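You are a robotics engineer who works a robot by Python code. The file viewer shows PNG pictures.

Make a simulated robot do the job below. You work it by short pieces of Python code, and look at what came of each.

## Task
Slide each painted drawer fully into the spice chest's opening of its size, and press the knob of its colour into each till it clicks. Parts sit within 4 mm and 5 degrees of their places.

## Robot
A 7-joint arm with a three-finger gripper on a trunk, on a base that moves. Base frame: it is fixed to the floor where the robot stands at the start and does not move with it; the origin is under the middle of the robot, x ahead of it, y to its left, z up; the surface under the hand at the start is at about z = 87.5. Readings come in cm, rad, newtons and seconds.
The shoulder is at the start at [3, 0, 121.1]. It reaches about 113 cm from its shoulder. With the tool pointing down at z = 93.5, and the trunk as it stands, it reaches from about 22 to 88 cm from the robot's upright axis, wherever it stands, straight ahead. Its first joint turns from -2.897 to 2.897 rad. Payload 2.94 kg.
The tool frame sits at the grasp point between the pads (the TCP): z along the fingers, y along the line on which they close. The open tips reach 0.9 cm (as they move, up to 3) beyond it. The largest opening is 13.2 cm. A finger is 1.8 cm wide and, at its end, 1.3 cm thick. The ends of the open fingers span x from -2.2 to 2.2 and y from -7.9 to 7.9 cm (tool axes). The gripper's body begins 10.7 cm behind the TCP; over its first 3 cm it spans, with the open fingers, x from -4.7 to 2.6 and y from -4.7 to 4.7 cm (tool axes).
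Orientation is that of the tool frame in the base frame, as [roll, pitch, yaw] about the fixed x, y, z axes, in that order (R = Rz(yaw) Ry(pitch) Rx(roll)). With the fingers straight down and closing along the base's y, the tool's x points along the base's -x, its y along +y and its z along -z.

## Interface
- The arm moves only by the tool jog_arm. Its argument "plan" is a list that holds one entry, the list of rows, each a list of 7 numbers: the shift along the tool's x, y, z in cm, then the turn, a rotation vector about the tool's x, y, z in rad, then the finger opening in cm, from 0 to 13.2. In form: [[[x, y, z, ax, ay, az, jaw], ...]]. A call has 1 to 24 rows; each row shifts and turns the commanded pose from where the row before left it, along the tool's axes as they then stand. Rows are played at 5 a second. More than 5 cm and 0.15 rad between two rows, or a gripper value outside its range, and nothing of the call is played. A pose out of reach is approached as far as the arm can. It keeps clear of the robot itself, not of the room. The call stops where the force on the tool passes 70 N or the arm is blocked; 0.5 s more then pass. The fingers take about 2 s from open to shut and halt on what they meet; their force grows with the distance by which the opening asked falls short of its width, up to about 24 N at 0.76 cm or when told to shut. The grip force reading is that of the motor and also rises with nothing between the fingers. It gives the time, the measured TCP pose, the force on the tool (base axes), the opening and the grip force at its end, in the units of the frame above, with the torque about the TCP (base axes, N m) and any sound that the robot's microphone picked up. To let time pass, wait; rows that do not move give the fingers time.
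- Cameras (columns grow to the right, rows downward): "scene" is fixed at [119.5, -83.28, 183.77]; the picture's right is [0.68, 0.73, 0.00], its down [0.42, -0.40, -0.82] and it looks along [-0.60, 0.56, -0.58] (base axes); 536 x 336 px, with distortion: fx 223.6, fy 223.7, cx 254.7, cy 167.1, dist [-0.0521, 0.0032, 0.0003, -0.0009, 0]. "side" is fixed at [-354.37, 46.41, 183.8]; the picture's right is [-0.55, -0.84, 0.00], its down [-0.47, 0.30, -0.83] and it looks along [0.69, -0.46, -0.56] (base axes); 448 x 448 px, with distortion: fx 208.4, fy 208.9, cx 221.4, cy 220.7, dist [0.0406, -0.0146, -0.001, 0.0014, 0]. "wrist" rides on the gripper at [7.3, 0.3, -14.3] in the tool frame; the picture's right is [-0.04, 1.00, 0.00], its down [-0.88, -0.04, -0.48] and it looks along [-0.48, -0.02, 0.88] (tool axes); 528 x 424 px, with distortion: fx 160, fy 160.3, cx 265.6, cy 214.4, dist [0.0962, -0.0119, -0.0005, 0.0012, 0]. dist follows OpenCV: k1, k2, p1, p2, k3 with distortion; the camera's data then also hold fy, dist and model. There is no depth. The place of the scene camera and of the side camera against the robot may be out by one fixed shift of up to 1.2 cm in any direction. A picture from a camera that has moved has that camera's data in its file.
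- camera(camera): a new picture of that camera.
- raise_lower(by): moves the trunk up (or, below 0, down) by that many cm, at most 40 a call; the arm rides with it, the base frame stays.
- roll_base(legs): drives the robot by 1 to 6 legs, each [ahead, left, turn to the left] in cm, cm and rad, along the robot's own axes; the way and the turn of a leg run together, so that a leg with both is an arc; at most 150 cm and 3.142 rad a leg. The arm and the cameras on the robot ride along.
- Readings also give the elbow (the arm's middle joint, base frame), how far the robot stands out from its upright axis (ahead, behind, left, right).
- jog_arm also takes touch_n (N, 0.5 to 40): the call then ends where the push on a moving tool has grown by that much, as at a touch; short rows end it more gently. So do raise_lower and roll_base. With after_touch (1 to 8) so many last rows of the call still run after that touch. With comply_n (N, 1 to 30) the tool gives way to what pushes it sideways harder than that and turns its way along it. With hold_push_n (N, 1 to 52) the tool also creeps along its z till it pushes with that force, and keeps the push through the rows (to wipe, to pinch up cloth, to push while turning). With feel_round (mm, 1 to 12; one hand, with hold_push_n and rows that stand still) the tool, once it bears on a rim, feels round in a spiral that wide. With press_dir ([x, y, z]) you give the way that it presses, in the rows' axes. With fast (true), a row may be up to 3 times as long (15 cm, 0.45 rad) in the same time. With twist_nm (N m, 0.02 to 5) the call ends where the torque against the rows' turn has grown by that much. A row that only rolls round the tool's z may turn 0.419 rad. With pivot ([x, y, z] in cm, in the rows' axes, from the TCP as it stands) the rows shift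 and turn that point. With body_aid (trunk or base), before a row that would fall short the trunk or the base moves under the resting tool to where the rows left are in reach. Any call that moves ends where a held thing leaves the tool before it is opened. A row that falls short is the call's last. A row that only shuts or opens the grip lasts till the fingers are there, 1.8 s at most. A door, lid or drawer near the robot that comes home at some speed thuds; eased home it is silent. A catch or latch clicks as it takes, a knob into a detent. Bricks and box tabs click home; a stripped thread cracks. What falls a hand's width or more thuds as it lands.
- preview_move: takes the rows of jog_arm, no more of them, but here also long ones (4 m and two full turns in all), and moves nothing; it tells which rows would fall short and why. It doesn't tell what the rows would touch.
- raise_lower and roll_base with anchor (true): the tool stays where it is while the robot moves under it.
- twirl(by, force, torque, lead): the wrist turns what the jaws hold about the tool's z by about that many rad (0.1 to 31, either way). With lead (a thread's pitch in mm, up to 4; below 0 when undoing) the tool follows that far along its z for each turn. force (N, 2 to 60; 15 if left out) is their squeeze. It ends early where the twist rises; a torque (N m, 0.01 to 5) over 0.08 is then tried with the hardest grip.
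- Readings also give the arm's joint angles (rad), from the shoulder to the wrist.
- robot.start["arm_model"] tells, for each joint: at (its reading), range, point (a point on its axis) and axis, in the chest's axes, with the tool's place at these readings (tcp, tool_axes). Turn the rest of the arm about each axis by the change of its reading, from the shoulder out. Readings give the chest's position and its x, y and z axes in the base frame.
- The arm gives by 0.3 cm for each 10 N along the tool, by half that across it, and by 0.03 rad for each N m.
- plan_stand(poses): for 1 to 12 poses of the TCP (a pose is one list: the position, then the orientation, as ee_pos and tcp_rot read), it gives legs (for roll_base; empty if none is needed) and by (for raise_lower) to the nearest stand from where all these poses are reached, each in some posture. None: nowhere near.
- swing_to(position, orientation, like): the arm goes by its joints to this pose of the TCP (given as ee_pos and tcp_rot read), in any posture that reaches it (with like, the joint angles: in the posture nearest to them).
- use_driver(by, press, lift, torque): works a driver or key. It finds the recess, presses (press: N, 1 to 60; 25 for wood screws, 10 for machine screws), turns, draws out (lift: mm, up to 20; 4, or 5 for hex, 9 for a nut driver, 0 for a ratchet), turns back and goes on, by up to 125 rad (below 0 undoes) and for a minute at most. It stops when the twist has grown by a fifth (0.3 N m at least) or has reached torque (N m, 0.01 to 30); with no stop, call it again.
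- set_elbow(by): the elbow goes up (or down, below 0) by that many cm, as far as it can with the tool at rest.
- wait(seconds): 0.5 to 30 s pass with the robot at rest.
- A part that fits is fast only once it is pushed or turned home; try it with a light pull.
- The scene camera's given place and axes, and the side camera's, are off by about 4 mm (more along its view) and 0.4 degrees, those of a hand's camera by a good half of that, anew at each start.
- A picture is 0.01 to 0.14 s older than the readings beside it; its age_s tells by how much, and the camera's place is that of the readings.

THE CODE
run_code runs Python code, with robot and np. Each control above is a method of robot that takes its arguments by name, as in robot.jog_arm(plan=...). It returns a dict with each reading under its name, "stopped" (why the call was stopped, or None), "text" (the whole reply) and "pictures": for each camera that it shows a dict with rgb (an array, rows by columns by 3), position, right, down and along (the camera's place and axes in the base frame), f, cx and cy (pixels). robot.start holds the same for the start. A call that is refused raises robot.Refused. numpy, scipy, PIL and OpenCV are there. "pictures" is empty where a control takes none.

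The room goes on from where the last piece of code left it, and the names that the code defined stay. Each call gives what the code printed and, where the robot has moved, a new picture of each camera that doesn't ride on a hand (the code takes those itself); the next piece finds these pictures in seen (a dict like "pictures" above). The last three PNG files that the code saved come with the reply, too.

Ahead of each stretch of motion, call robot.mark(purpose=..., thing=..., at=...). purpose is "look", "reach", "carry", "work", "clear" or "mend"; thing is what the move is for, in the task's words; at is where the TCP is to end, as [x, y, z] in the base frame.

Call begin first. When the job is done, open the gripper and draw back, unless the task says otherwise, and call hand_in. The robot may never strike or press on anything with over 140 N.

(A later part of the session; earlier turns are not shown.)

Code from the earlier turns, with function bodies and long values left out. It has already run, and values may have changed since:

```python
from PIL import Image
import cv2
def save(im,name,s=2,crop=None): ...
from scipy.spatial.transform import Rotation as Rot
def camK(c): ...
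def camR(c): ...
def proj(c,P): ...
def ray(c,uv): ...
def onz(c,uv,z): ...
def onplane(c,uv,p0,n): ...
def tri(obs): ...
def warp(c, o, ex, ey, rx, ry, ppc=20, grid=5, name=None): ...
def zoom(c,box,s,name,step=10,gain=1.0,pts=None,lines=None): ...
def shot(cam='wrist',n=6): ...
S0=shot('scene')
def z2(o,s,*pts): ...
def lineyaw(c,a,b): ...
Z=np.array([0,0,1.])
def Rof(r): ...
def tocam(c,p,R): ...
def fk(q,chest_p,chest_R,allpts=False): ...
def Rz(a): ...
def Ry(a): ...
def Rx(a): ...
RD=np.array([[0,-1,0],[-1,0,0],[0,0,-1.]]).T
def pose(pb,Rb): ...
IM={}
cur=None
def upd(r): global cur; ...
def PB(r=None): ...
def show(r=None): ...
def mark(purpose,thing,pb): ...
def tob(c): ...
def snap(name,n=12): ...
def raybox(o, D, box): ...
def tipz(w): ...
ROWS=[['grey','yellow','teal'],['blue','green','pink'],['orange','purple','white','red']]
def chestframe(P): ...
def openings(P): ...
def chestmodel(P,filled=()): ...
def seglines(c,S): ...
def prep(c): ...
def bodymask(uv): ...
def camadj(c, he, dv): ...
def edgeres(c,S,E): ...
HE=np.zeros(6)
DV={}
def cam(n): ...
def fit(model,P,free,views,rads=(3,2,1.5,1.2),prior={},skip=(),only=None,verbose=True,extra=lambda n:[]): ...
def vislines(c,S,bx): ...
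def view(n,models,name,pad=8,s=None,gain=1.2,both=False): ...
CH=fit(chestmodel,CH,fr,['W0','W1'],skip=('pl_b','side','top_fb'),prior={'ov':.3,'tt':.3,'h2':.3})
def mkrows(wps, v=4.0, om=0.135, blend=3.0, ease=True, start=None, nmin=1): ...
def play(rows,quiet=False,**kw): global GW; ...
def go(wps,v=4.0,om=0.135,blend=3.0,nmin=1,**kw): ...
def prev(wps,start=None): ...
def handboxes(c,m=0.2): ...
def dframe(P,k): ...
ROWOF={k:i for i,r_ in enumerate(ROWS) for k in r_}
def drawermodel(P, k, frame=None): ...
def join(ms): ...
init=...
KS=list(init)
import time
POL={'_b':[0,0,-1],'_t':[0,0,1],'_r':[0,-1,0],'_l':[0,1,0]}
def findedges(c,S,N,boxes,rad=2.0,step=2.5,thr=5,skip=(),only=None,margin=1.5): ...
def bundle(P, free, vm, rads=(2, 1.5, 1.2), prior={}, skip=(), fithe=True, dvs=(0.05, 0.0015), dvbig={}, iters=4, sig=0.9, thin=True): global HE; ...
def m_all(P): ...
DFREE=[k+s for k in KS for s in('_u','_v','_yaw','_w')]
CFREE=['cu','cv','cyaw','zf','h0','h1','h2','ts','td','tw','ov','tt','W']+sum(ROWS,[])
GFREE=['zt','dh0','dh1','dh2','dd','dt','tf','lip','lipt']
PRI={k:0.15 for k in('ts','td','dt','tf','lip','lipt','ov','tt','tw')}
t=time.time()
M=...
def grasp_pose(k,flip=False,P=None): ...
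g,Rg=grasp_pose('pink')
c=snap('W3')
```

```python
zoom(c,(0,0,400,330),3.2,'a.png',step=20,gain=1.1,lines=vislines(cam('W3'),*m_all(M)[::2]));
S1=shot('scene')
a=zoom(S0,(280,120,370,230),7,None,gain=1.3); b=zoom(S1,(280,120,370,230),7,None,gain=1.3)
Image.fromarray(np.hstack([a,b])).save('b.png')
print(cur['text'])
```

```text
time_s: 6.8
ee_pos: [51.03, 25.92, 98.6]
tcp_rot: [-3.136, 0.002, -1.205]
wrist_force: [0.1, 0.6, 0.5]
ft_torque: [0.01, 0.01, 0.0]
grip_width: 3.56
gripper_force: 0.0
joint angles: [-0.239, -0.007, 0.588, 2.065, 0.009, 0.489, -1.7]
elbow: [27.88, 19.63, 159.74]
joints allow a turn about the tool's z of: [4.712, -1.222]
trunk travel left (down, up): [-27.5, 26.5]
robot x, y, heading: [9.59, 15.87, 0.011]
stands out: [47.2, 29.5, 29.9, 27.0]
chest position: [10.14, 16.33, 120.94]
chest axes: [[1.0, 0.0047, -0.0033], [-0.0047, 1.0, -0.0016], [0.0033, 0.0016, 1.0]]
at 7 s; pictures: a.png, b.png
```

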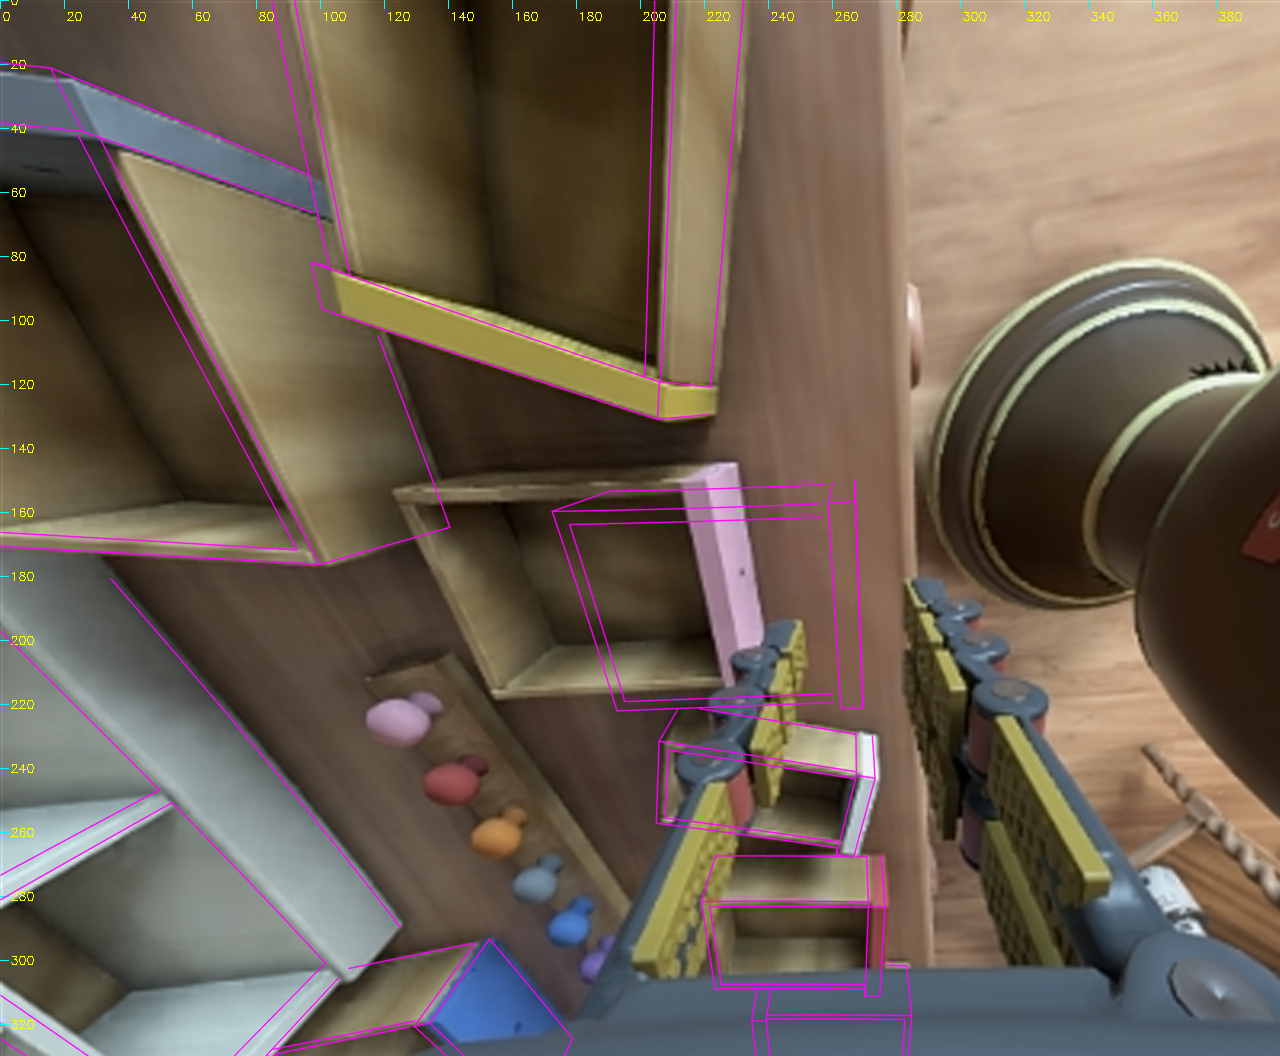

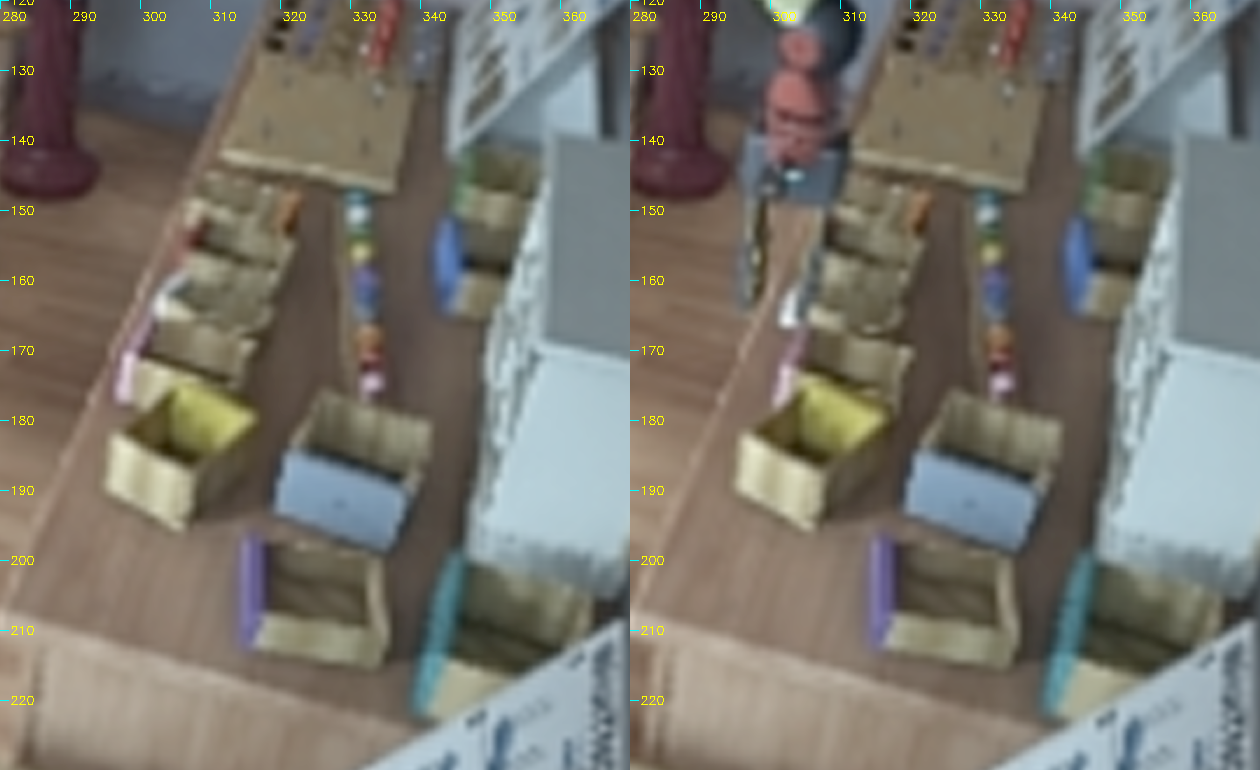

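```python
c=snap('W3')
M_old=dict(M)
M.update(pink_u=62.2,pink_v=1.6,pink_yaw=-3.5)
M=fit(lambda P:drawermodel(P,'pink'),M,['pink_u','pink_v','pink_yaw'],['W3'],rads=(8,6,4,3,2,1.5))
def m_old(P):
    Q=dict(P); Q.update({'pink'+s:P['pink0'+s] for s in('_u','_v','_yaw')}); return m_all(Q)
M.update({'pink0'+s:M_old['pink'+s] for s in('_u','_v','_yaw')})
M.update(tt=1.6,ov=1.0,pink=8.75,lip=0.0)
M=bundle(M,DFREE+CFREE+GFREE+['pink0_u','pink0_v','pink0_yaw'],{'W0':m_old,'W1':m_old,'W2':m_old,'W3':m_all},rads=(4,3,2,1.5,1.2),prior=dict(PRI,tt=.5),skip=('pl_b','side_r','top_fb','pink_l','red_l','teal_l'),dvbig={'W0':(0.3,0.003)})
zoom(c,(0,0,300,330),3.6,'a.png',step=20,gain=1.1,lines=vislines(cam('W3'),*m_all(M)[::2]));
ct=tocam(cam('W3'),c['p'],c['R'])
a=warp(ct,[2.2,0,0],[0,1,0],[0,0,-1],(0,6),(-5,12),50,1); b=warp(ct,[0.9,0,0],[0,1,0],[0,0,-1],(-6,0),(-5,12),50,1)
Image.fromarray(np.hstack([b,a])).save('b.png')
```

```text
{'pink_u': 61.64, 'pink_v': 1.24, 'pink_yaw': -2.34} {'W3': (269, 0.27)}
pink_u=61.73(0.06) pink_v=1.16(0.06) pink_yaw=-2.63(0.28) pink_w=8.45(0.04) white_u=57.46(0.07) white_v=14.64(0.08) white_yaw=-17.16(0.44) white_w=5.44(0.04) red_u=57.40(0.10) red_v=25.78(0.09) red_yaw=-6.65(0.44) red_w=8.27(0.05) orange_u=67.20(0.13) orange_v=35.19(0.11) orange_yaw=173.82(0.45) orange_w=6.81(0.05) yellow_u=66.21(0.07) yellow_v=-6.56(0.06) yellow_yaw=-111.17(0.27) yellow_w=8.33(0.04) grey_u=78.49(0.10) grey_v=-13.14(0.09) grey_yaw=81.83(0.28) grey_w=10.41(0.07) purple_u=72.82(0.13) purple_v=-25.32(0.12) purple_yaw=10.08(0.42) purple_w=9.31(0.07) teal_u=87.79(0.15) teal_v=-25.90(0.15) teal_yaw=-2.77(0.40) teal_w=12.43(0.07) green_u=84.62(0.20) green_v=50.85(0.17) green_yaw=0.51(0.50) green_w=10.32(0.08) blue_u=84.33(0.14) blue_v=32.41(0.13) blue_yaw=6.96(0.47) blue_w=12.42(0.09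) cu=90.76(0.12) cv=-12.51(0.17) cyaw=0.08(0.24) zf=91.42(0.25) h0=7.23(0.03) h1=5.63(0.05) h2=4.87(0.50) ts=0.78(0.02) td=0.79(0.04) tw=1.01(0.11) ov=0.68(0.07) tt=1.61(0.49) W=36.11(0.16) grey=10.77(0.12) yellow=8.81(0.12) teal=12.50(3.00) blue=12.81(0.12) green=10.71(0.13) pink=8.76(3.00) orange=7.23(0.10) purple=9.96(0.13) white=5.80(0.12) red=8.39(3.00) zt=87.81(0.25) dh0=6.54(0.05) dh1=5.01(0.05) dh2=3.62(0.05) dd=11.01(0.04) dt=0.42(0.01) tf=0.94(0.01) lip=0.09(0.03) lipt=0.36(0.03) pink0_u=56.61(0.06) pink0_v=2.42(0.07) pink0_yaw=-3.47(0.39)
HE [ 0.1764 -0.0613  0.001   0.0022 -0.0023  0.0011] [0.0738 0.0744 0.2187 0.0014 0.0013 0.0036]
W0 1075 med 0.14 [ 0.13 -0.09  0.05] [ 1.8 -1.7 -0.3]
W1 1195 med 0.15 [-0.01  0.01 -0.01] [ 0.2 -0.2  0.4]
W2 1309 med 0.17 [-0.   -0.01  0.02] [-0.3  0.8  2.8]
W3 1094 med 0.17 [ 0.   -0.   -0.01] [ 1.  -1.2 -3.2]
at 7 s; pictures: a.png, b.png
```

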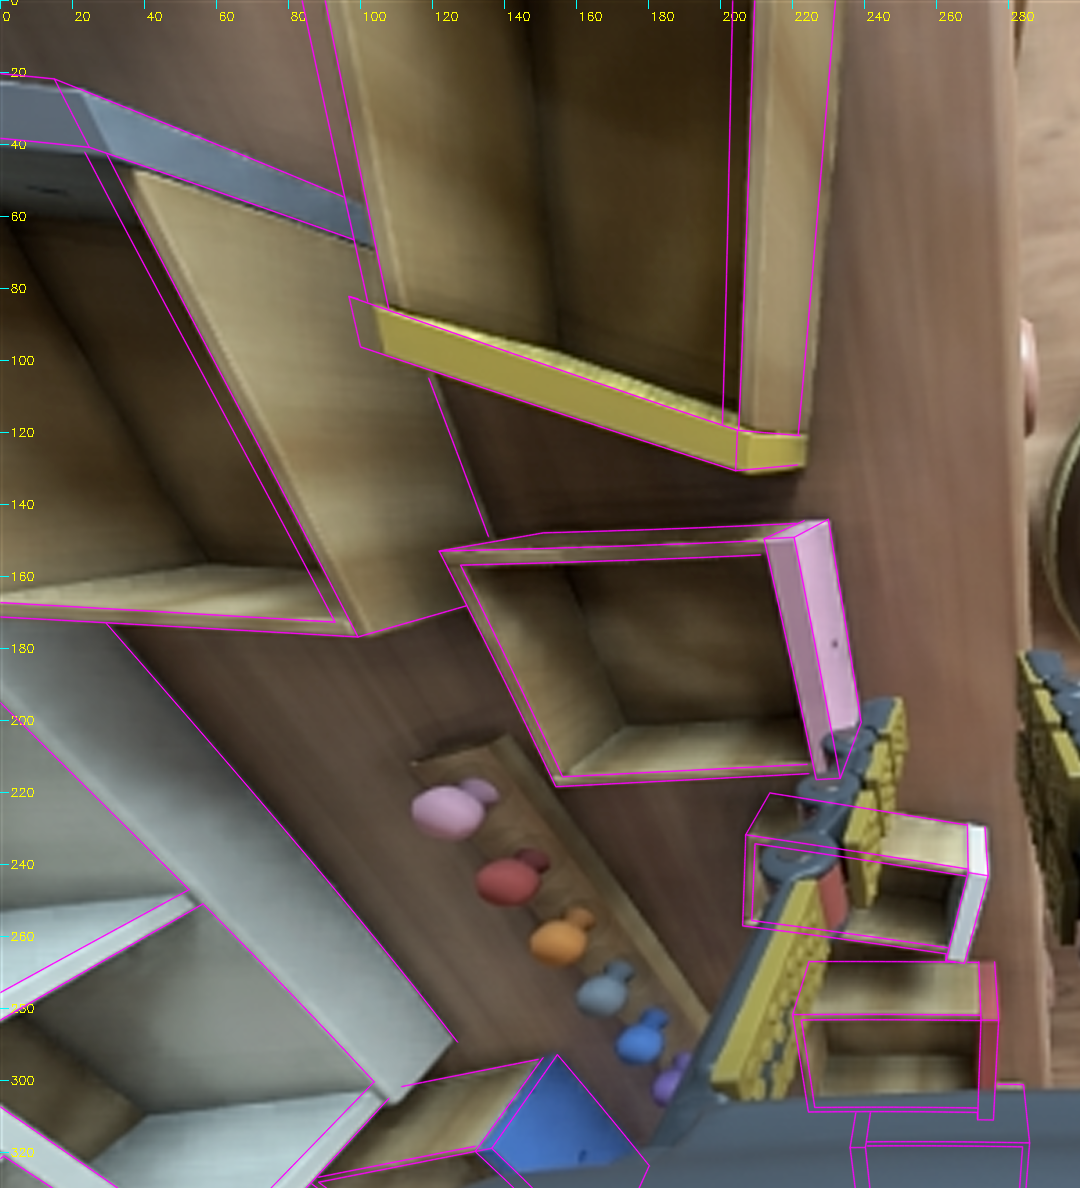

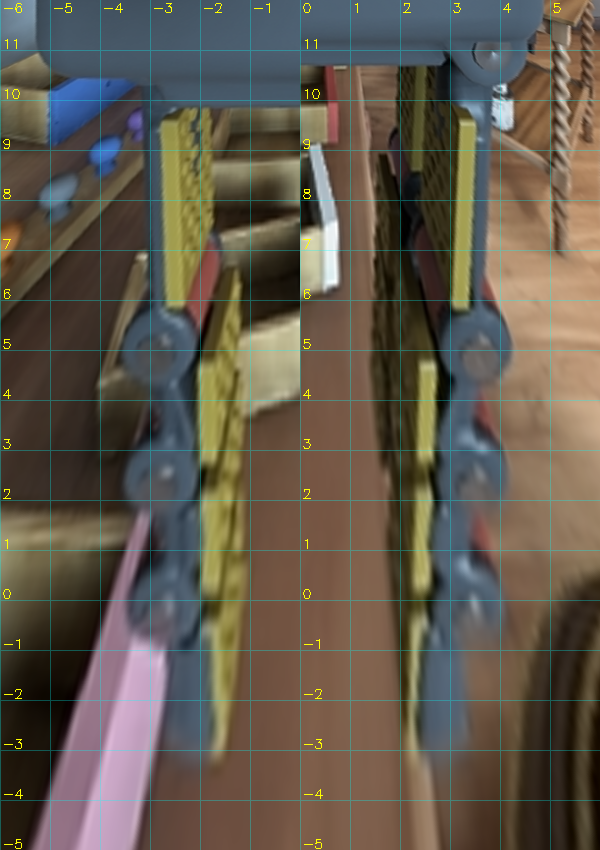

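```python
M2=dict(M); M2['yellow_u']-=0.4; M2['grey_u']-=0.4
M2=fit(lambda P:drawermodel(P,'yellow'),M2,['yellow_u','yellow_v','yellow_yaw','yellow_w','dh0'],['W3'],rads=(4,3,2,1.5))
M2=fit(lambda P:drawermodel(P,'grey'),M2,['grey_u','grey_v','grey_yaw'],['W3'],rads=(4,3,2,1.5))
zoom(c,(0,0,250,200),5,'a.png',step=20,gain=1.2,lines=vislines(cam('W3'),*m_all(M2)[::2]));
view('W2',[drawermodel(M2,'yellow'),drawermodel(M2,'grey')],'b.png');
view('W1',[drawermodel(M2,'yellow'),drawermodel(M2,'grey')],'c.png');
```

```text
{'yellow_u': 65.97, 'yellow_v': -6.44, 'yellow_yaw': -111.06, 'yellow_w': 8.43, 'dh0': 6.25} {'W3': (296, 0.23)}
{'grey_u': 78.06, 'grey_v': -12.99, 'grey_yaw': 81.79} {'W3': (262, 0.22)}
at 7 s; pictures: a.png, b.png, c.png
```

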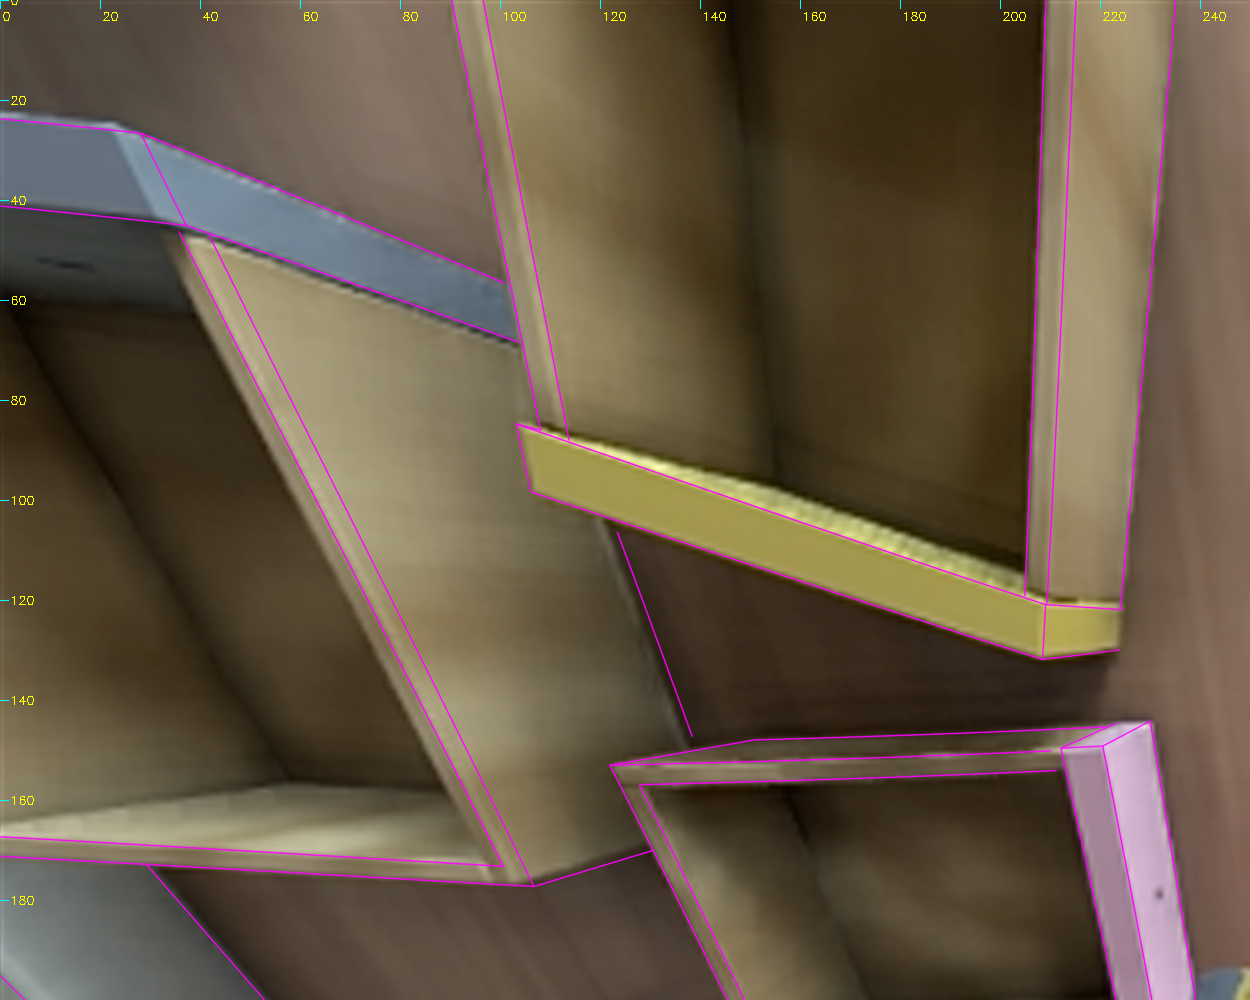

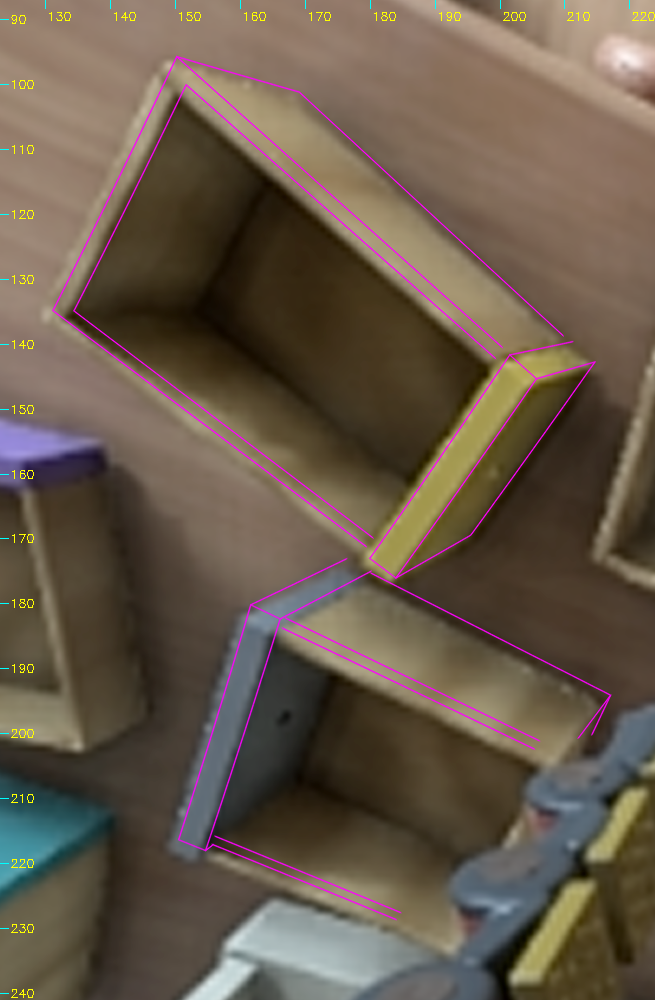

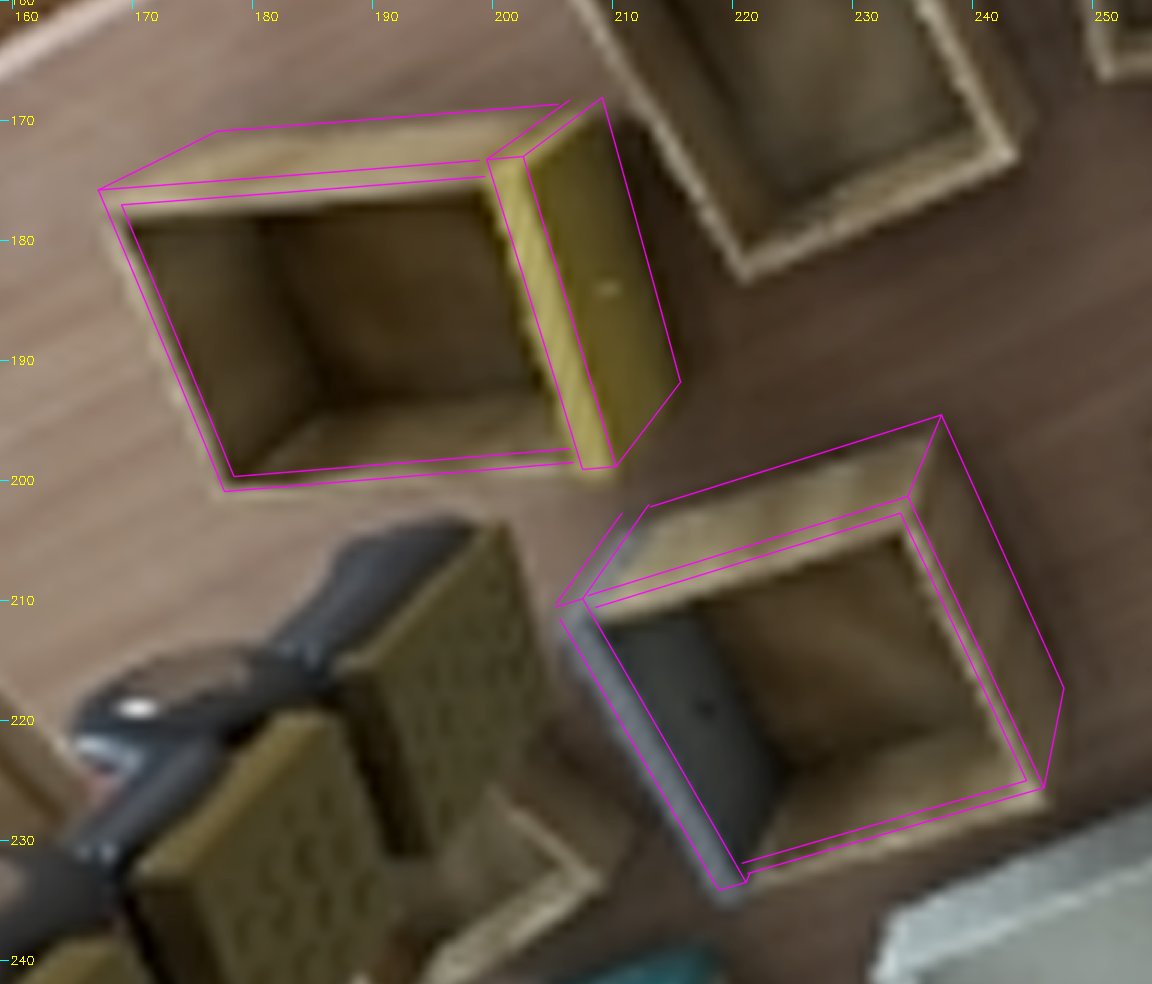

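```python
import inspect
def bundle(P,free,vm,rads=(2,1.5,1.2),prior={},skip=(),fithe=True,dvs=(0.05,0.0015),dvbig={},iters=4,sig=0.9,assoc={},vskip={},quiet=False):
    global HE
    P=dict(P); names=list(vm); nf=len(free)
    x=np.r_[[P[k] for k in free],HE,np.concatenate([DV.get(n,np.zeros(6)) for n in names])]
    x0=x.copy(); x0[nf:]=0
    if not fithe: x0[nf:nf+6]=HE
    sd=np.r_[[prior.get(k,3.) for k in free],([0.22]*3+[0.004]*3) if fithe else [1e-5]*6,np.concatenate([[dvbig.get(n,dvs)[0]]*3+[dvbig.get(n,dvs)[1]]*3 for n in names])]
    def unpack(x):
        Q=dict(P); Q.update(zip(free,map(float,x[:nf]))); return Q
    def cams(x,i): return camadj(IM[names[i]],x[nf:nf+6],x[nf+6+6*i:nf+12+6*i])
    def models(Q):
        cache={}
        for n in names:
            if vm[n] not in cache: cache[vm[n]]=vm[n](Q)
        return [cache[vm[n]] for n in names]
    for ir,rad in enumerate(rads):
        ms=models(unpack(x)); Es=[]
        for i,n in enumerate(names):
            c=cams(x,i); m=vm[n](assoc[n]) if ir==0 and n in assoc else ms[i]
            Es.append(findedges(c,m[0],m[1],m[2]+handboxes(c),rad,skip=tuple(skip)+tuple(vskip.get(n,()))))
        off=np.r_[0,np.cumsum([len(e) for e in Es])]; wt=np.concatenate([e[:,6] for e in Es])
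        for it in range(iters+(4 if ir==0 and assoc else 0)):
            if it%2==0:
                ms=models(unpack(x)); cs=[cams(x,i) for i in range(len(names))]
                r=np.concatenate([edgeres(cs[i],ms[i][0],Es[i]) for i in range(len(names))]); J=np.zeros((len(r),len(x)))
                for j in range(len(x)):
                    e=1e-3 if j<nf else 1e-5; y=x.copy(); y[j]+=e
                    m2=models(unpack(y)) if j<nf else ms
                    for i in (range(len(names)) if j<nf+6 else [(j-nf-6)//6]):
                        J[off[i]:off[i+1],j]=(edgeres(cs[i] if j<nf else cams(y,i),m2[i][0],Es[i])-r[off[i]:off[i+1]])/e
            sc=0.35 if not(ir==0 and assoc) else [10,5,3,2,1,1,.5,.5,.5,.5][it]
            w=wt**2/(1+(r/sc)**2)/sig**2
            A=J.T@(J*w[:,None])+np.diag(1/sd**2); dx=-np.linalg.solve(A,J.T@(w*r)+(x-x0)/sd**2)
            x=x+dx; r=r+J@dx
    C=np.sqrt(np.diag(np.linalg.inv(A)))
    HE=x[nf:nf+6].copy()
    for i,n in enumerate(names): DV[n]=x[nf+6+6*i:nf+12+6*i].copy()
    print(' '.join('%s=%.2f(%.2f)'%(k,x[j],C[j]) for j,k in enumerate(free)))
    if fithe: print('HE',np.round(HE,4),np.round(C[nf:nf+6],4))
    if not quiet:
      for i,n in enumerate(names): print(n,len(Es[i]),'med %.2f'%np.median(np.abs(r[off[i]:off[i+1]])),np.round(DV[n][:3],2),np.round(DV[n][3:]*1000,1))
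    return unpack(x)
M2['grey_u']=78.25; M2['dh0']=6.3
M2=fit(lambda P:drawermodel(P,'grey'),M2,['grey_u','grey_v','grey_yaw'],['W3'],rads=(2,1.5))
M2.update(tt=0.9,h2=4.3); M.update(tt=0.9,h2=4.3)
M3=bundle(M,DFREE+CFREE+GFREE+['pink0_u','pink0_v','pink0_yaw'],{'W0':m_old,'W1':m_old,'W2':m_old,'W3':m_all},rads=(2,2,1.5,1.2),prior=dict(PRI,tt=.5),skip=('pl_b','side_r','top_f','pink_l','red_l','teal_l'),dvbig={'W0':(0.3,0.003)},assoc={'W3':M2})
zoom(c,(0,0,300,330),3.6,'a.png',step=20,gain=1.1,lines=vislines(cam('W3'),*m_all(M3)[::2]));
view('W2',[m_old(M3)],'b.png');
```

```text
{'grey_u': 78.37, 'grey_v': -13.06, 'grey_yaw': 82.05} {'W3': (315, 0.3)}
pink_u=61.80(0.06) pink_v=1.06(0.06) pink_yaw=-2.54(0.28) pink_w=8.50(0.04) white_u=57.39(0.07) white_v=14.75(0.08) white_yaw=-17.20(0.45) white_w=5.45(0.04) red_u=57.33(0.10) red_v=25.98(0.09) red_yaw=-6.83(0.44) red_w=8.29(0.05) orange_u=67.20(0.13) orange_v=35.43(0.11) orange_yaw=173.60(0.45) orange_w=6.84(0.05) yellow_u=66.03(0.07) yellow_v=-6.58(0.06) yellow_yaw=-110.94(0.26) yellow_w=8.41(0.03) grey_u=78.49(0.10) grey_v=-13.25(0.09) grey_yaw=81.95(0.27) grey_w=10.46(0.07) purple_u=72.67(0.13) purple_v=-25.40(0.12) purple_yaw=9.87(0.42) purple_w=9.31(0.07) teal_u=87.77(0.15) teal_v=-26.08(0.15) teal_yaw=-3.11(0.40) teal_w=12.46(0.07) green_u=84.81(0.20) green_v=51.17(0.17) green_yaw=0.44(0.50) green_w=10.36(0.08) blue_u=84.46(0.14) blue_v=32.57(0.13) blue_yaw=7.07(0.45) blue_w=12.48(0.08) cu=90.66(0.12) cv=-12.62(0.20) cyaw=-0.20(0.24) zf=91.27(0.25) h0=7.23(0.03) h1=5.63(0.04) h2=4.11(0.70) ts=0.78(0.02) td=0.80(0.04) tw=1.01(0.15) ov=0.68(0.15) tt=0.89(0.49) W=36.23(0.19) grey=10.86(0.12) yellow=8.76(0.12) teal=12.48(3.00) blue=12.88(0.12) green=10.75(0.13) pink=8.77(3.00) orange=7.27(0.12) purple=10.00(0.15) white=5.82(0.14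) red=8.39(3.00) zt=87.49(0.25) dh0=6.51(0.04) dh1=5.12(0.04) dh2=3.66(0.05) dd=11.07(0.04) dt=0.39(0.01) tf=0.94(0.01) lip=0.06(0.02) lipt=0.33(0.02) pink0_u=56.46(0.06) pink0_v=2.49(0.07) pink0_yaw=-3.59(0.40)
HE [ 0.3314 -0.1149 -0.0016 -0.0009 -0.0027  0.0019] [0.0736 0.0749 0.2187 0.0013 0.0013 0.0036]
W0 1046 med 0.15 [ 0.03 -0.13  0.02] [ 1.4 -1.2 -1.7]
W1 1140 med 0.15 [-0.01 -0.01  0.01] [-0.   0.1 -1.2]
W2 1278 med 0.15 [-0.01  0.04 -0.01] [-0.1  0.   1.4]
W3 1275 med 0.18 [ 0.02 -0.02  0.01] [ 0.6 -0.1 -0.1]
at 7 s; pictures: a.png, b.png
```

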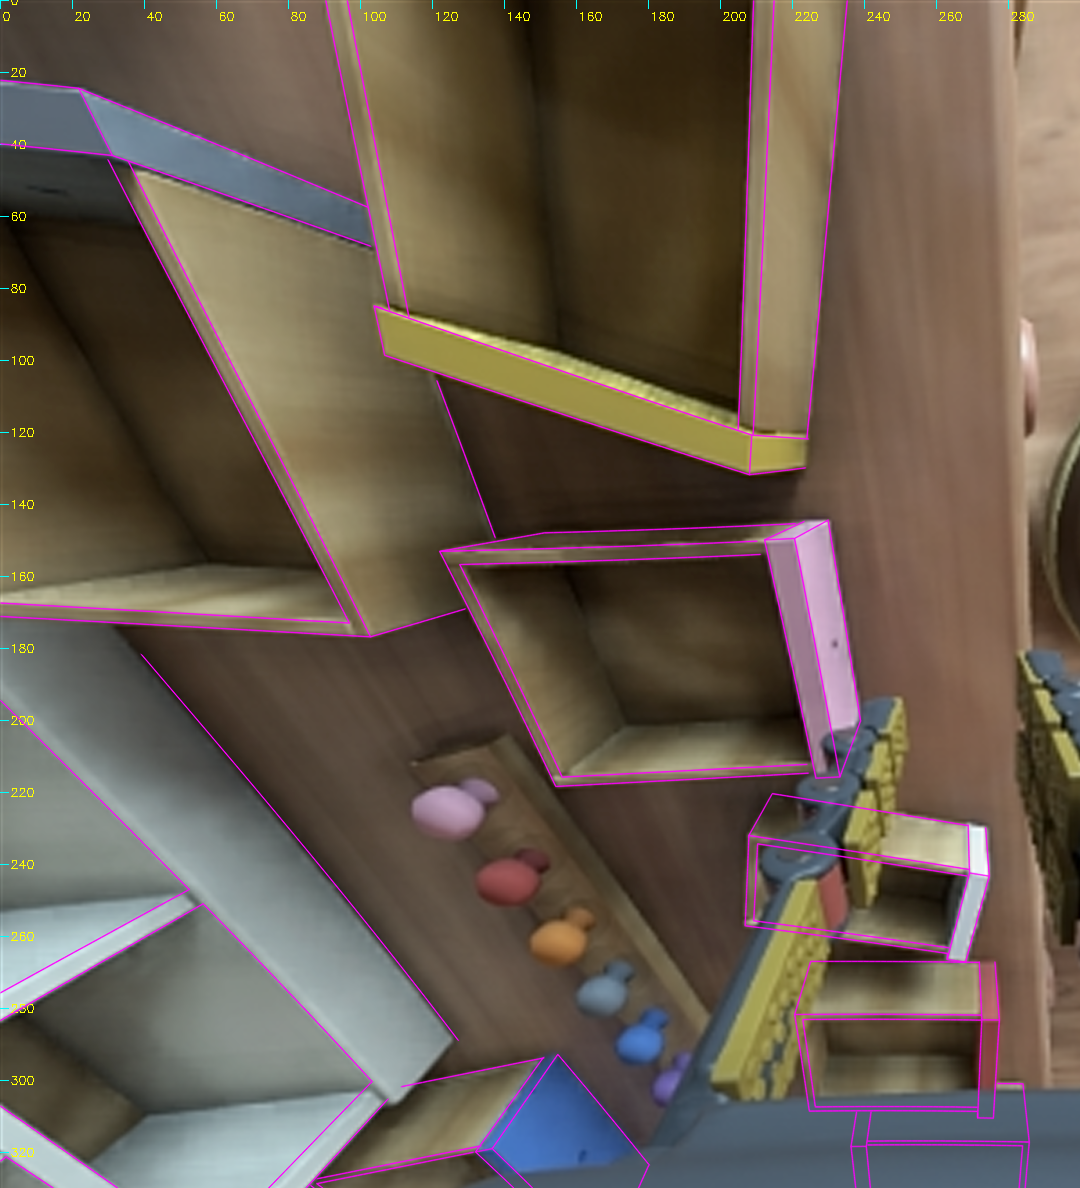

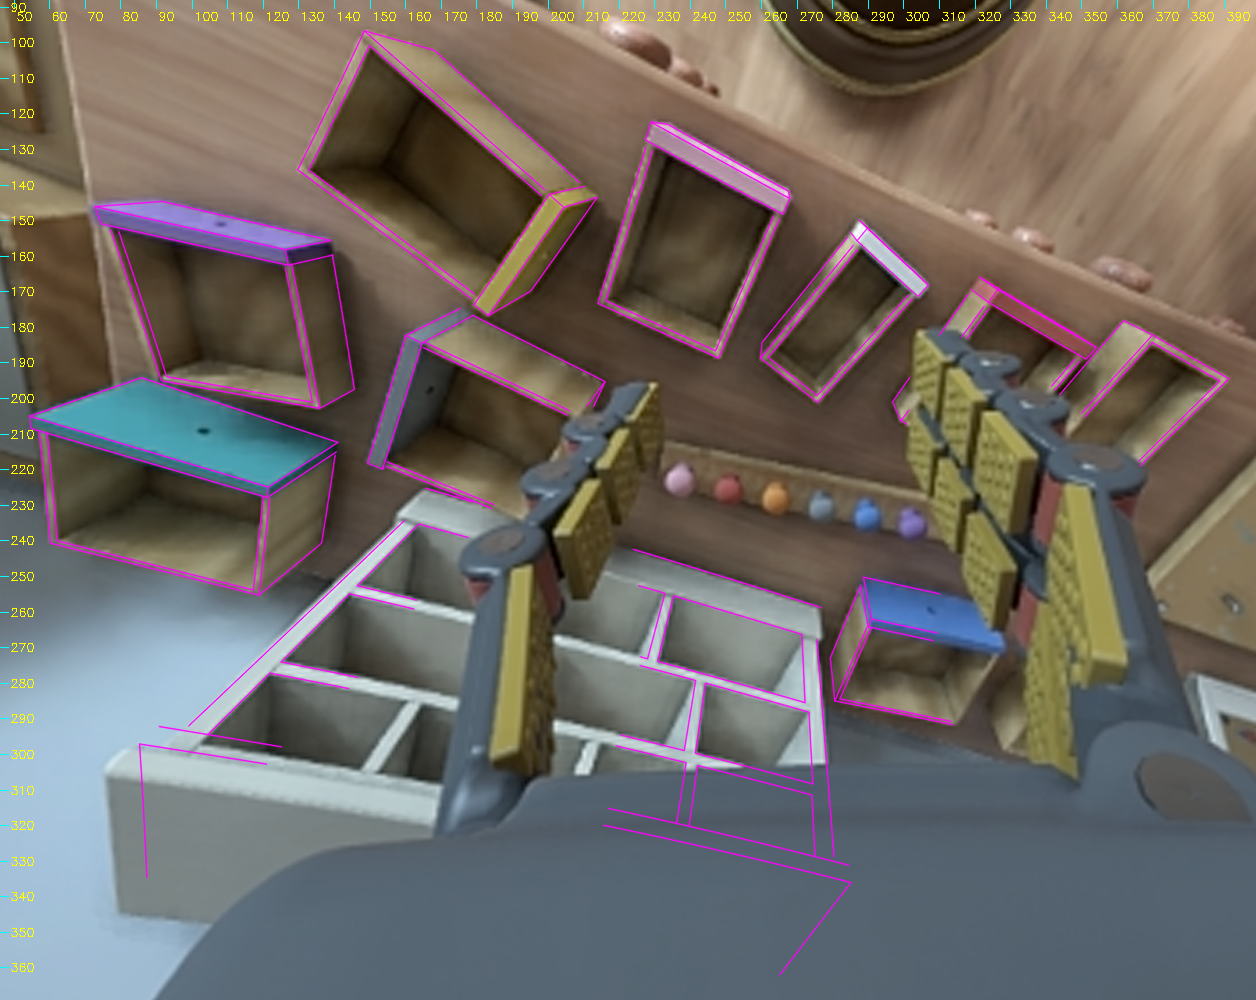

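```python
M=M3
def grip(w,n=1,**kw):
    return play([[0,0,0,0,0,0,float(w)]]*n,**kw)
g,Rg=grasp_pose('pink'); g=g-0.15*Rg[:,1]
mark('reach','pink drawer',g+[0,0,0.4])
go([(g+[0,0,4.3],Rg),(g+[0,0,0.4],Rg,3.0)],v=2.5,blend=1.0)
grip(0)
c=snap('G_pink')
zoom(c,(100,60,430,330),4,'a.png',step=20,gain=1.1,lines=vislines(cam('G_pink'),*drawermodel(M,'pink')[::2]));
```

```text
t 8.5 p [62.33  0.92 93.23] x [-0.044 -0.999 -0.002] z [-0.004  0.002 -1.   ] F [ 1.  -0.1 -0.2] T [ 0.02 -0.02  0.01] w 2.96 0.1 q [-0.227, 0.182, 0.614, 1.899, 0.005, 0.447, -1.724] stop None
    ["joints allow a turn about the tool's z of: [4.712, -1.222]"]
t 9.7 p [62.37  0.93 93.18] x [-0.044 -0.999 -0.002] z [-0.005  0.002 -1.   ] F [0.9 0.7 0.3] T [-0.02  0.01  0.  ] w 1.0 23.5 q [-0.229, 0.183, 0.614, 1.897, 0.003, 0.447, -1.723] stop None
    ['mean force: [0.11, -0.23, -0.12]', "joints allow a turn about the tool's z of: [4.712, -1.222]"]
at 10 s; pictures: scene, side, a.png
```

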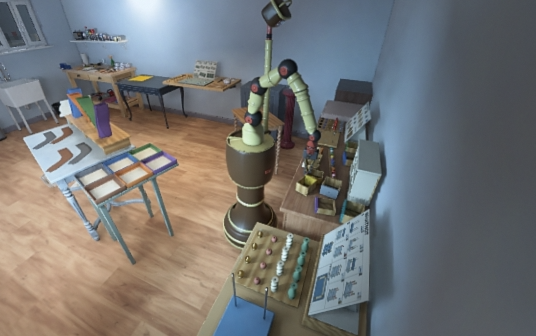

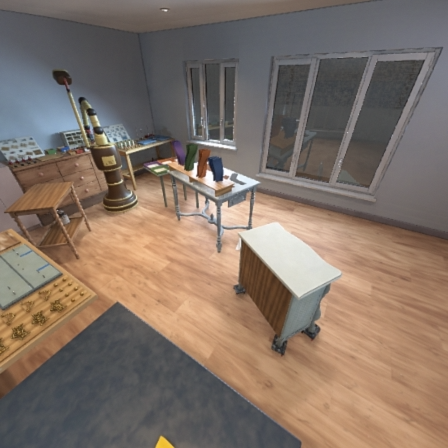

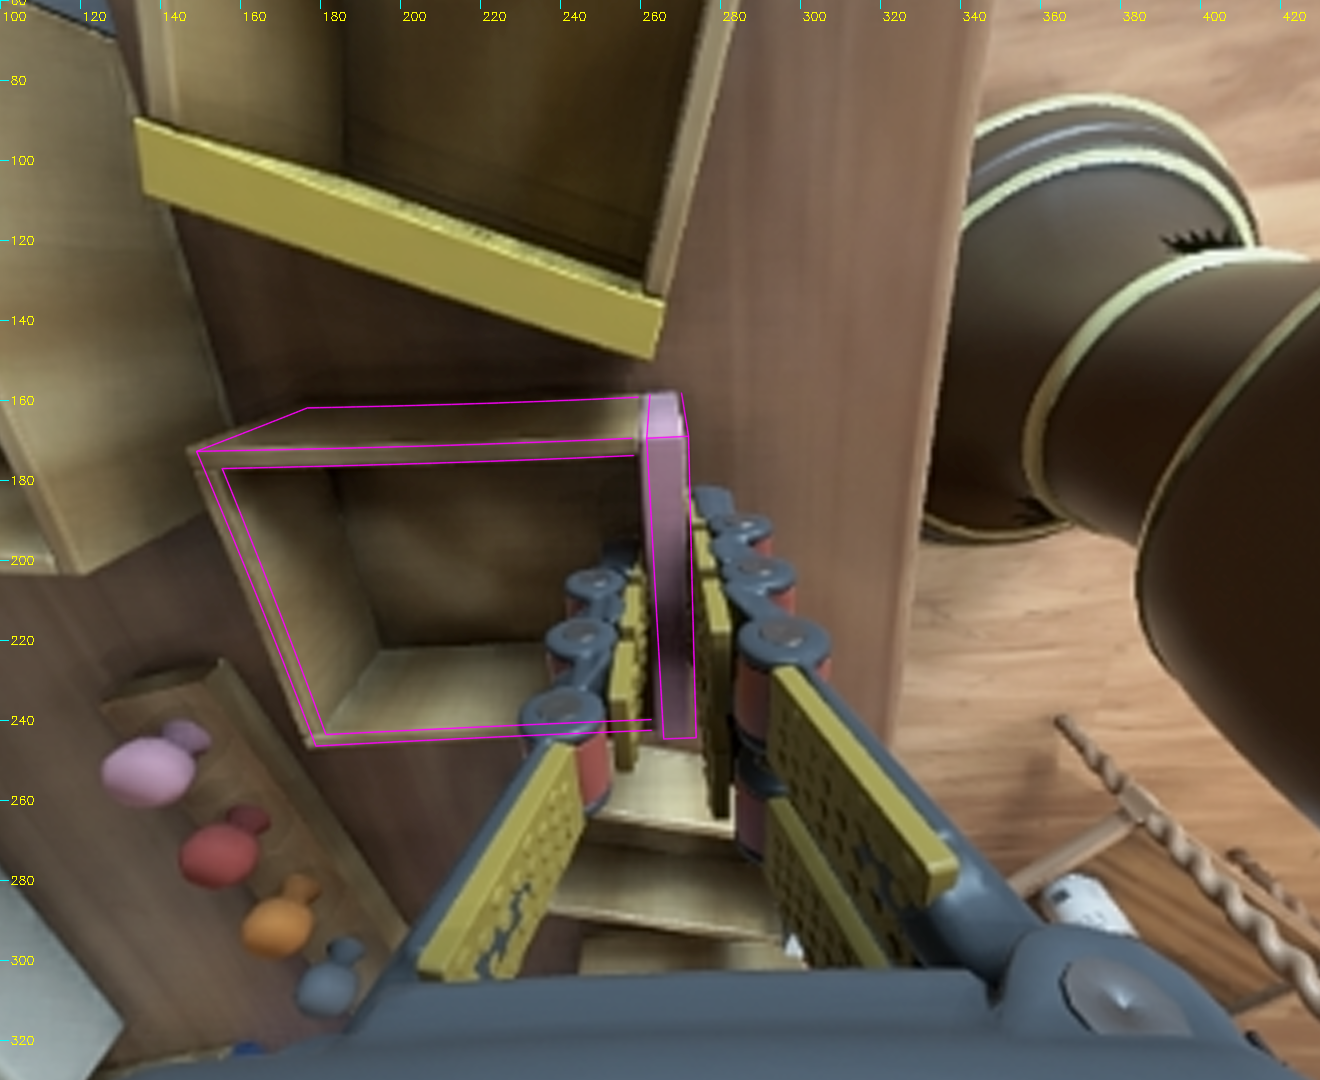

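```python
def fitheld(k,n,T0=None,free=('_u','_v','_z','_yaw','_pit','_rol'),rads=(3,2,1.5,1.2),prior={},verbose=True):
    c=IM[n]; P=dict(M)
    if T0 is not None:
        R=c['R']@T0[0]; t=c['p']+c['R']@T0[1]; e=Rot.from_matrix(R).as_euler('ZYX',degrees=True)
        P.update({k+'_u':t[0],k+'_v':t[1],k+'_z':t[2],k+'_yaw':e[0],k+'_pit':e[1],k+'_rol':e[2]})
    else: P.update({k+'_z':M['zt'],k+'_pit':0.,k+'_rol':0.})
    P=fit(lambda Q:drawermodel(Q,k),P,[k+s for s in free],[n],rads=rads,prior={k+s:v for s,v in prior.items()},verbose=verbose)
    R,t=dframe(P,k); return P,(c['R'].T@R,c['R'].T@(t-c['p']))
def slot(k,P=None):
    P=P or M; v0,v1,z0,z1=openings(P)[k]; R,t=chestframe(P); return R,t+R@np.array([0,(v0+v1)/2,z0])
def toolfor(T,Rd,td): 
    R=Rd@T[0].T; return td-R@T[1],R
def prepose(k,T,gap=1.3,up=0.25):
    Rs,ts=slot(k); return toolfor(T,Rs,ts+Rs@np.array([-gap-M['dd'],0,up]))
P,TH=fitheld('pink','G_pink',free=('_u','_v','_yaw'))
P,TH6=fitheld('pink','G_pink')
print(np.round(TH[0],3),np.round(TH[1],2))
pp,Rp=prepose('pink',TH); print(pp,slot('pink'))
p,R=PB()
mark('carry','pink drawer',pp+[7,0,0])
go([(p+[0.5,0.5,8.5],R),(pp+[-3,-1,0],Rp),(pp,Rp)],blend=4)
c=snap('P_pink')
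P,TH2=fitheld('pink','P_pink',TH); print(np.round(TH2[0],3),np.round(TH2[1],2))
zoom(c,(0,0,340,330),3.8,'a.png',step=20,gain=1.1,lines=vislines(cam('P_pink'),*join([chestmodel(M),drawermodel(P,'pink')])[::2]));
```

```text
{'pink_u': 62.05, 'pink_v': 1.06, 'pink_yaw': -2.93} {'G_pink': (233, 0.37)}
{'pink_u': 61.84, 'pink_v': 0.96, 'pink_z': 87.87, 'pink_yaw': -2.57, 'pink_pit': 0.92, 'pink_rol': 0.04} {'G_pink': (237, 0.25)}
[[ 0.007 -1.    -0.002]
 [-1.    -0.007  0.006]
 [-0.006  0.002 -1.   ]] [-0.11  0.3   5.69]
[ 78.73210187  17.91364943 105.22408152] (array([[ 0.99999404,  0.00345212,  0.        ],
       [-0.00345212,  0.99999404, -0.        ],
       [-0.        ,  0.        ,  1.        ]]), array([90.76960098, 17.99392983, 99.28405944]))
t 12.2 p [ 78.72  18.02 105.38] x [-0.001 -1.     0.003] z [-0.005 -0.003 -1.   ] F [ 0.   0.8 -1.1] T [0.05 0.01 0.01] w 1.0 23.8 q [-0.562, 0.356, 0.389, 1.517, -0.003, 0.878, -1.428] stop None
    ["joints allow a turn about the tool's z of: [4.363, -1.571]"]
{'pink_u': 78.08, 'pink_v': 18.03, 'pink_z': 99.82, 'pink_yaw': -0.08, 'pink_pit': 0.26, 'pink_rol': -0.79} {'P_pink': (241, 0.13)}
[[ 0.    -1.    -0.011]
 [-1.    -0.    -0.   ]
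 [ 0.     0.011 -1.   ]] [-0.02  0.61  5.56]
at 12 s; pictures: scene, side, a.png
```

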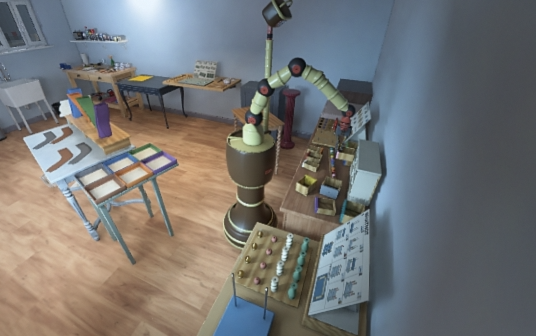

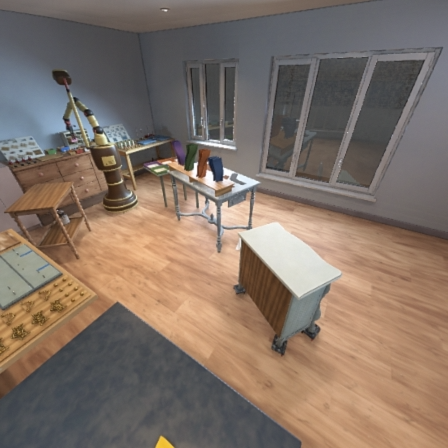

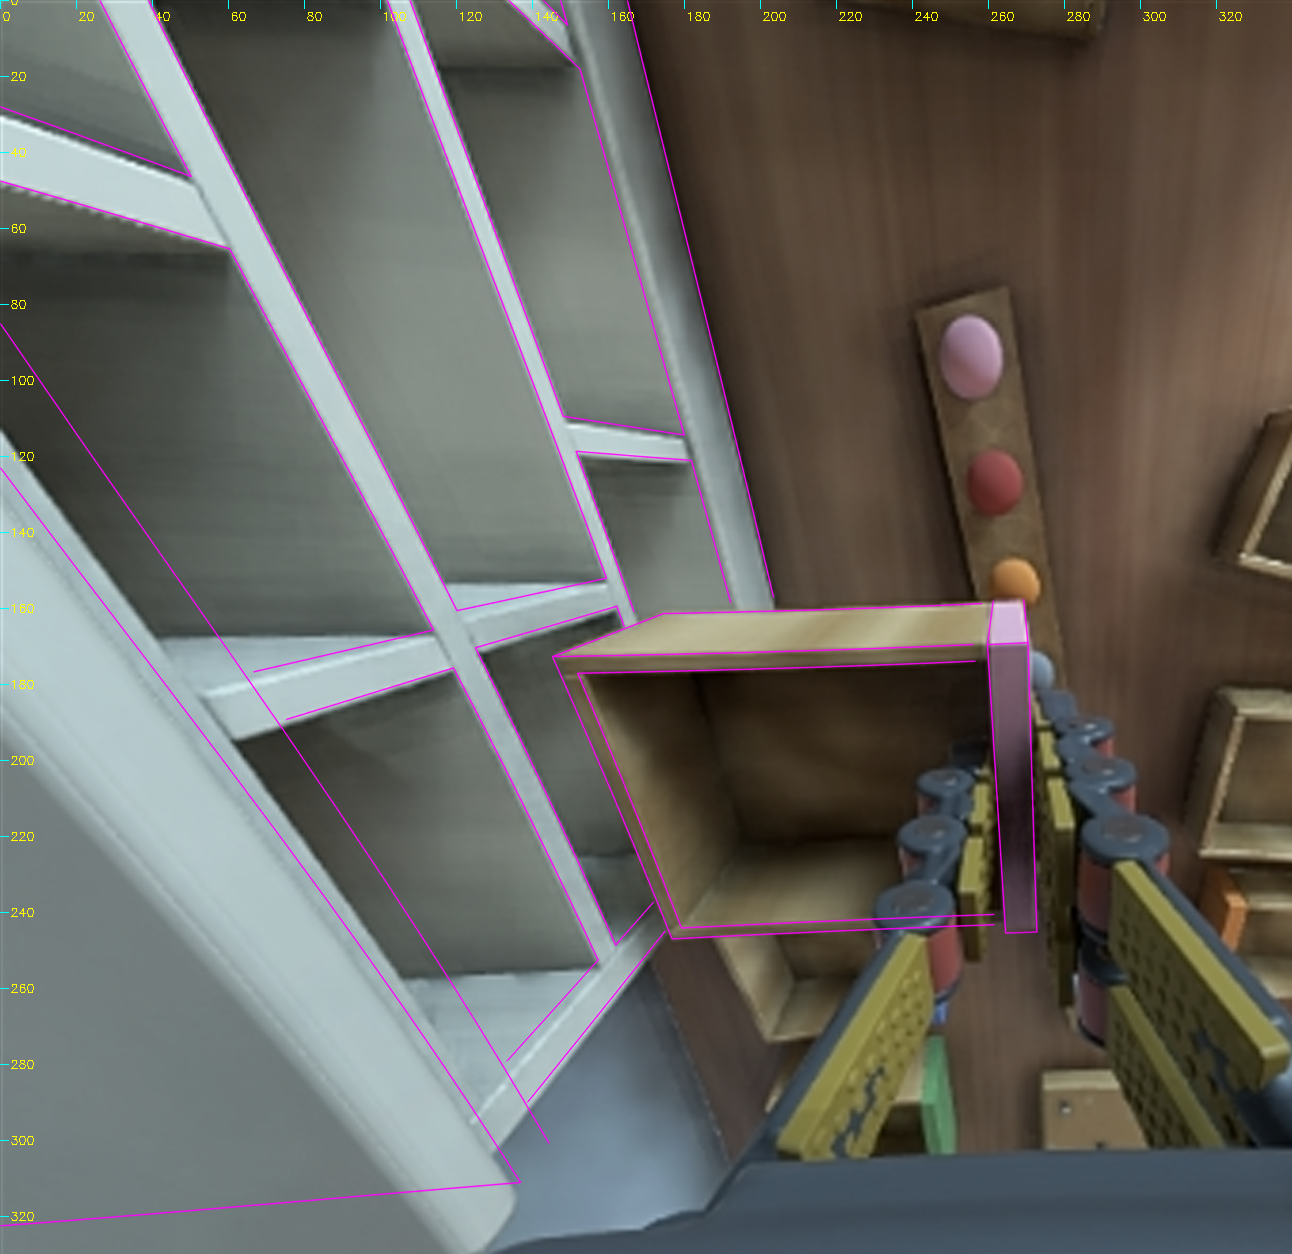

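```python
print(tri([(cam('W1'),(217.4,285.4)),(cam('W2'),(76,306))]))
print(tri([(cam('W1'),(342.7,238.7)),(cam('P_pink'),(135.5,315))]))
for u in(89.4,89.7,90.): print(u,onplane(cam('P_pink'),[(0,113),(100,253),(0,187),(100,318)],[u,0,0],[1,0,0])[:,2])
warp(cam('P_pink'),[90.7,0,0],[0,-1,0],Z,(-26,0),(88,114),42,1,'a.png');
zoom(c,(90,130,210,270),8,'b.png',step=10,gain=1.2);
```

```text
(array([ 89.43489309, -12.87784874, 112.46259602]), [array([-0.11,  0.11]), array([ 0.4 , -0.13])])
(array([ 90.28405205,  24.42343157, 111.05050764]), [array([-0.22, -0.8 ]), array([-3.25,  1.54])])
89.4 [111.00189581 111.13956105 112.60042368 113.06972344]
89.7 [110.76228794 110.90371003 112.4044392  112.88654602]
90.0 [110.52268007 110.667859   112.20845472 112.7033686 ]
at 12 s; pictures: a.png, b.png
```

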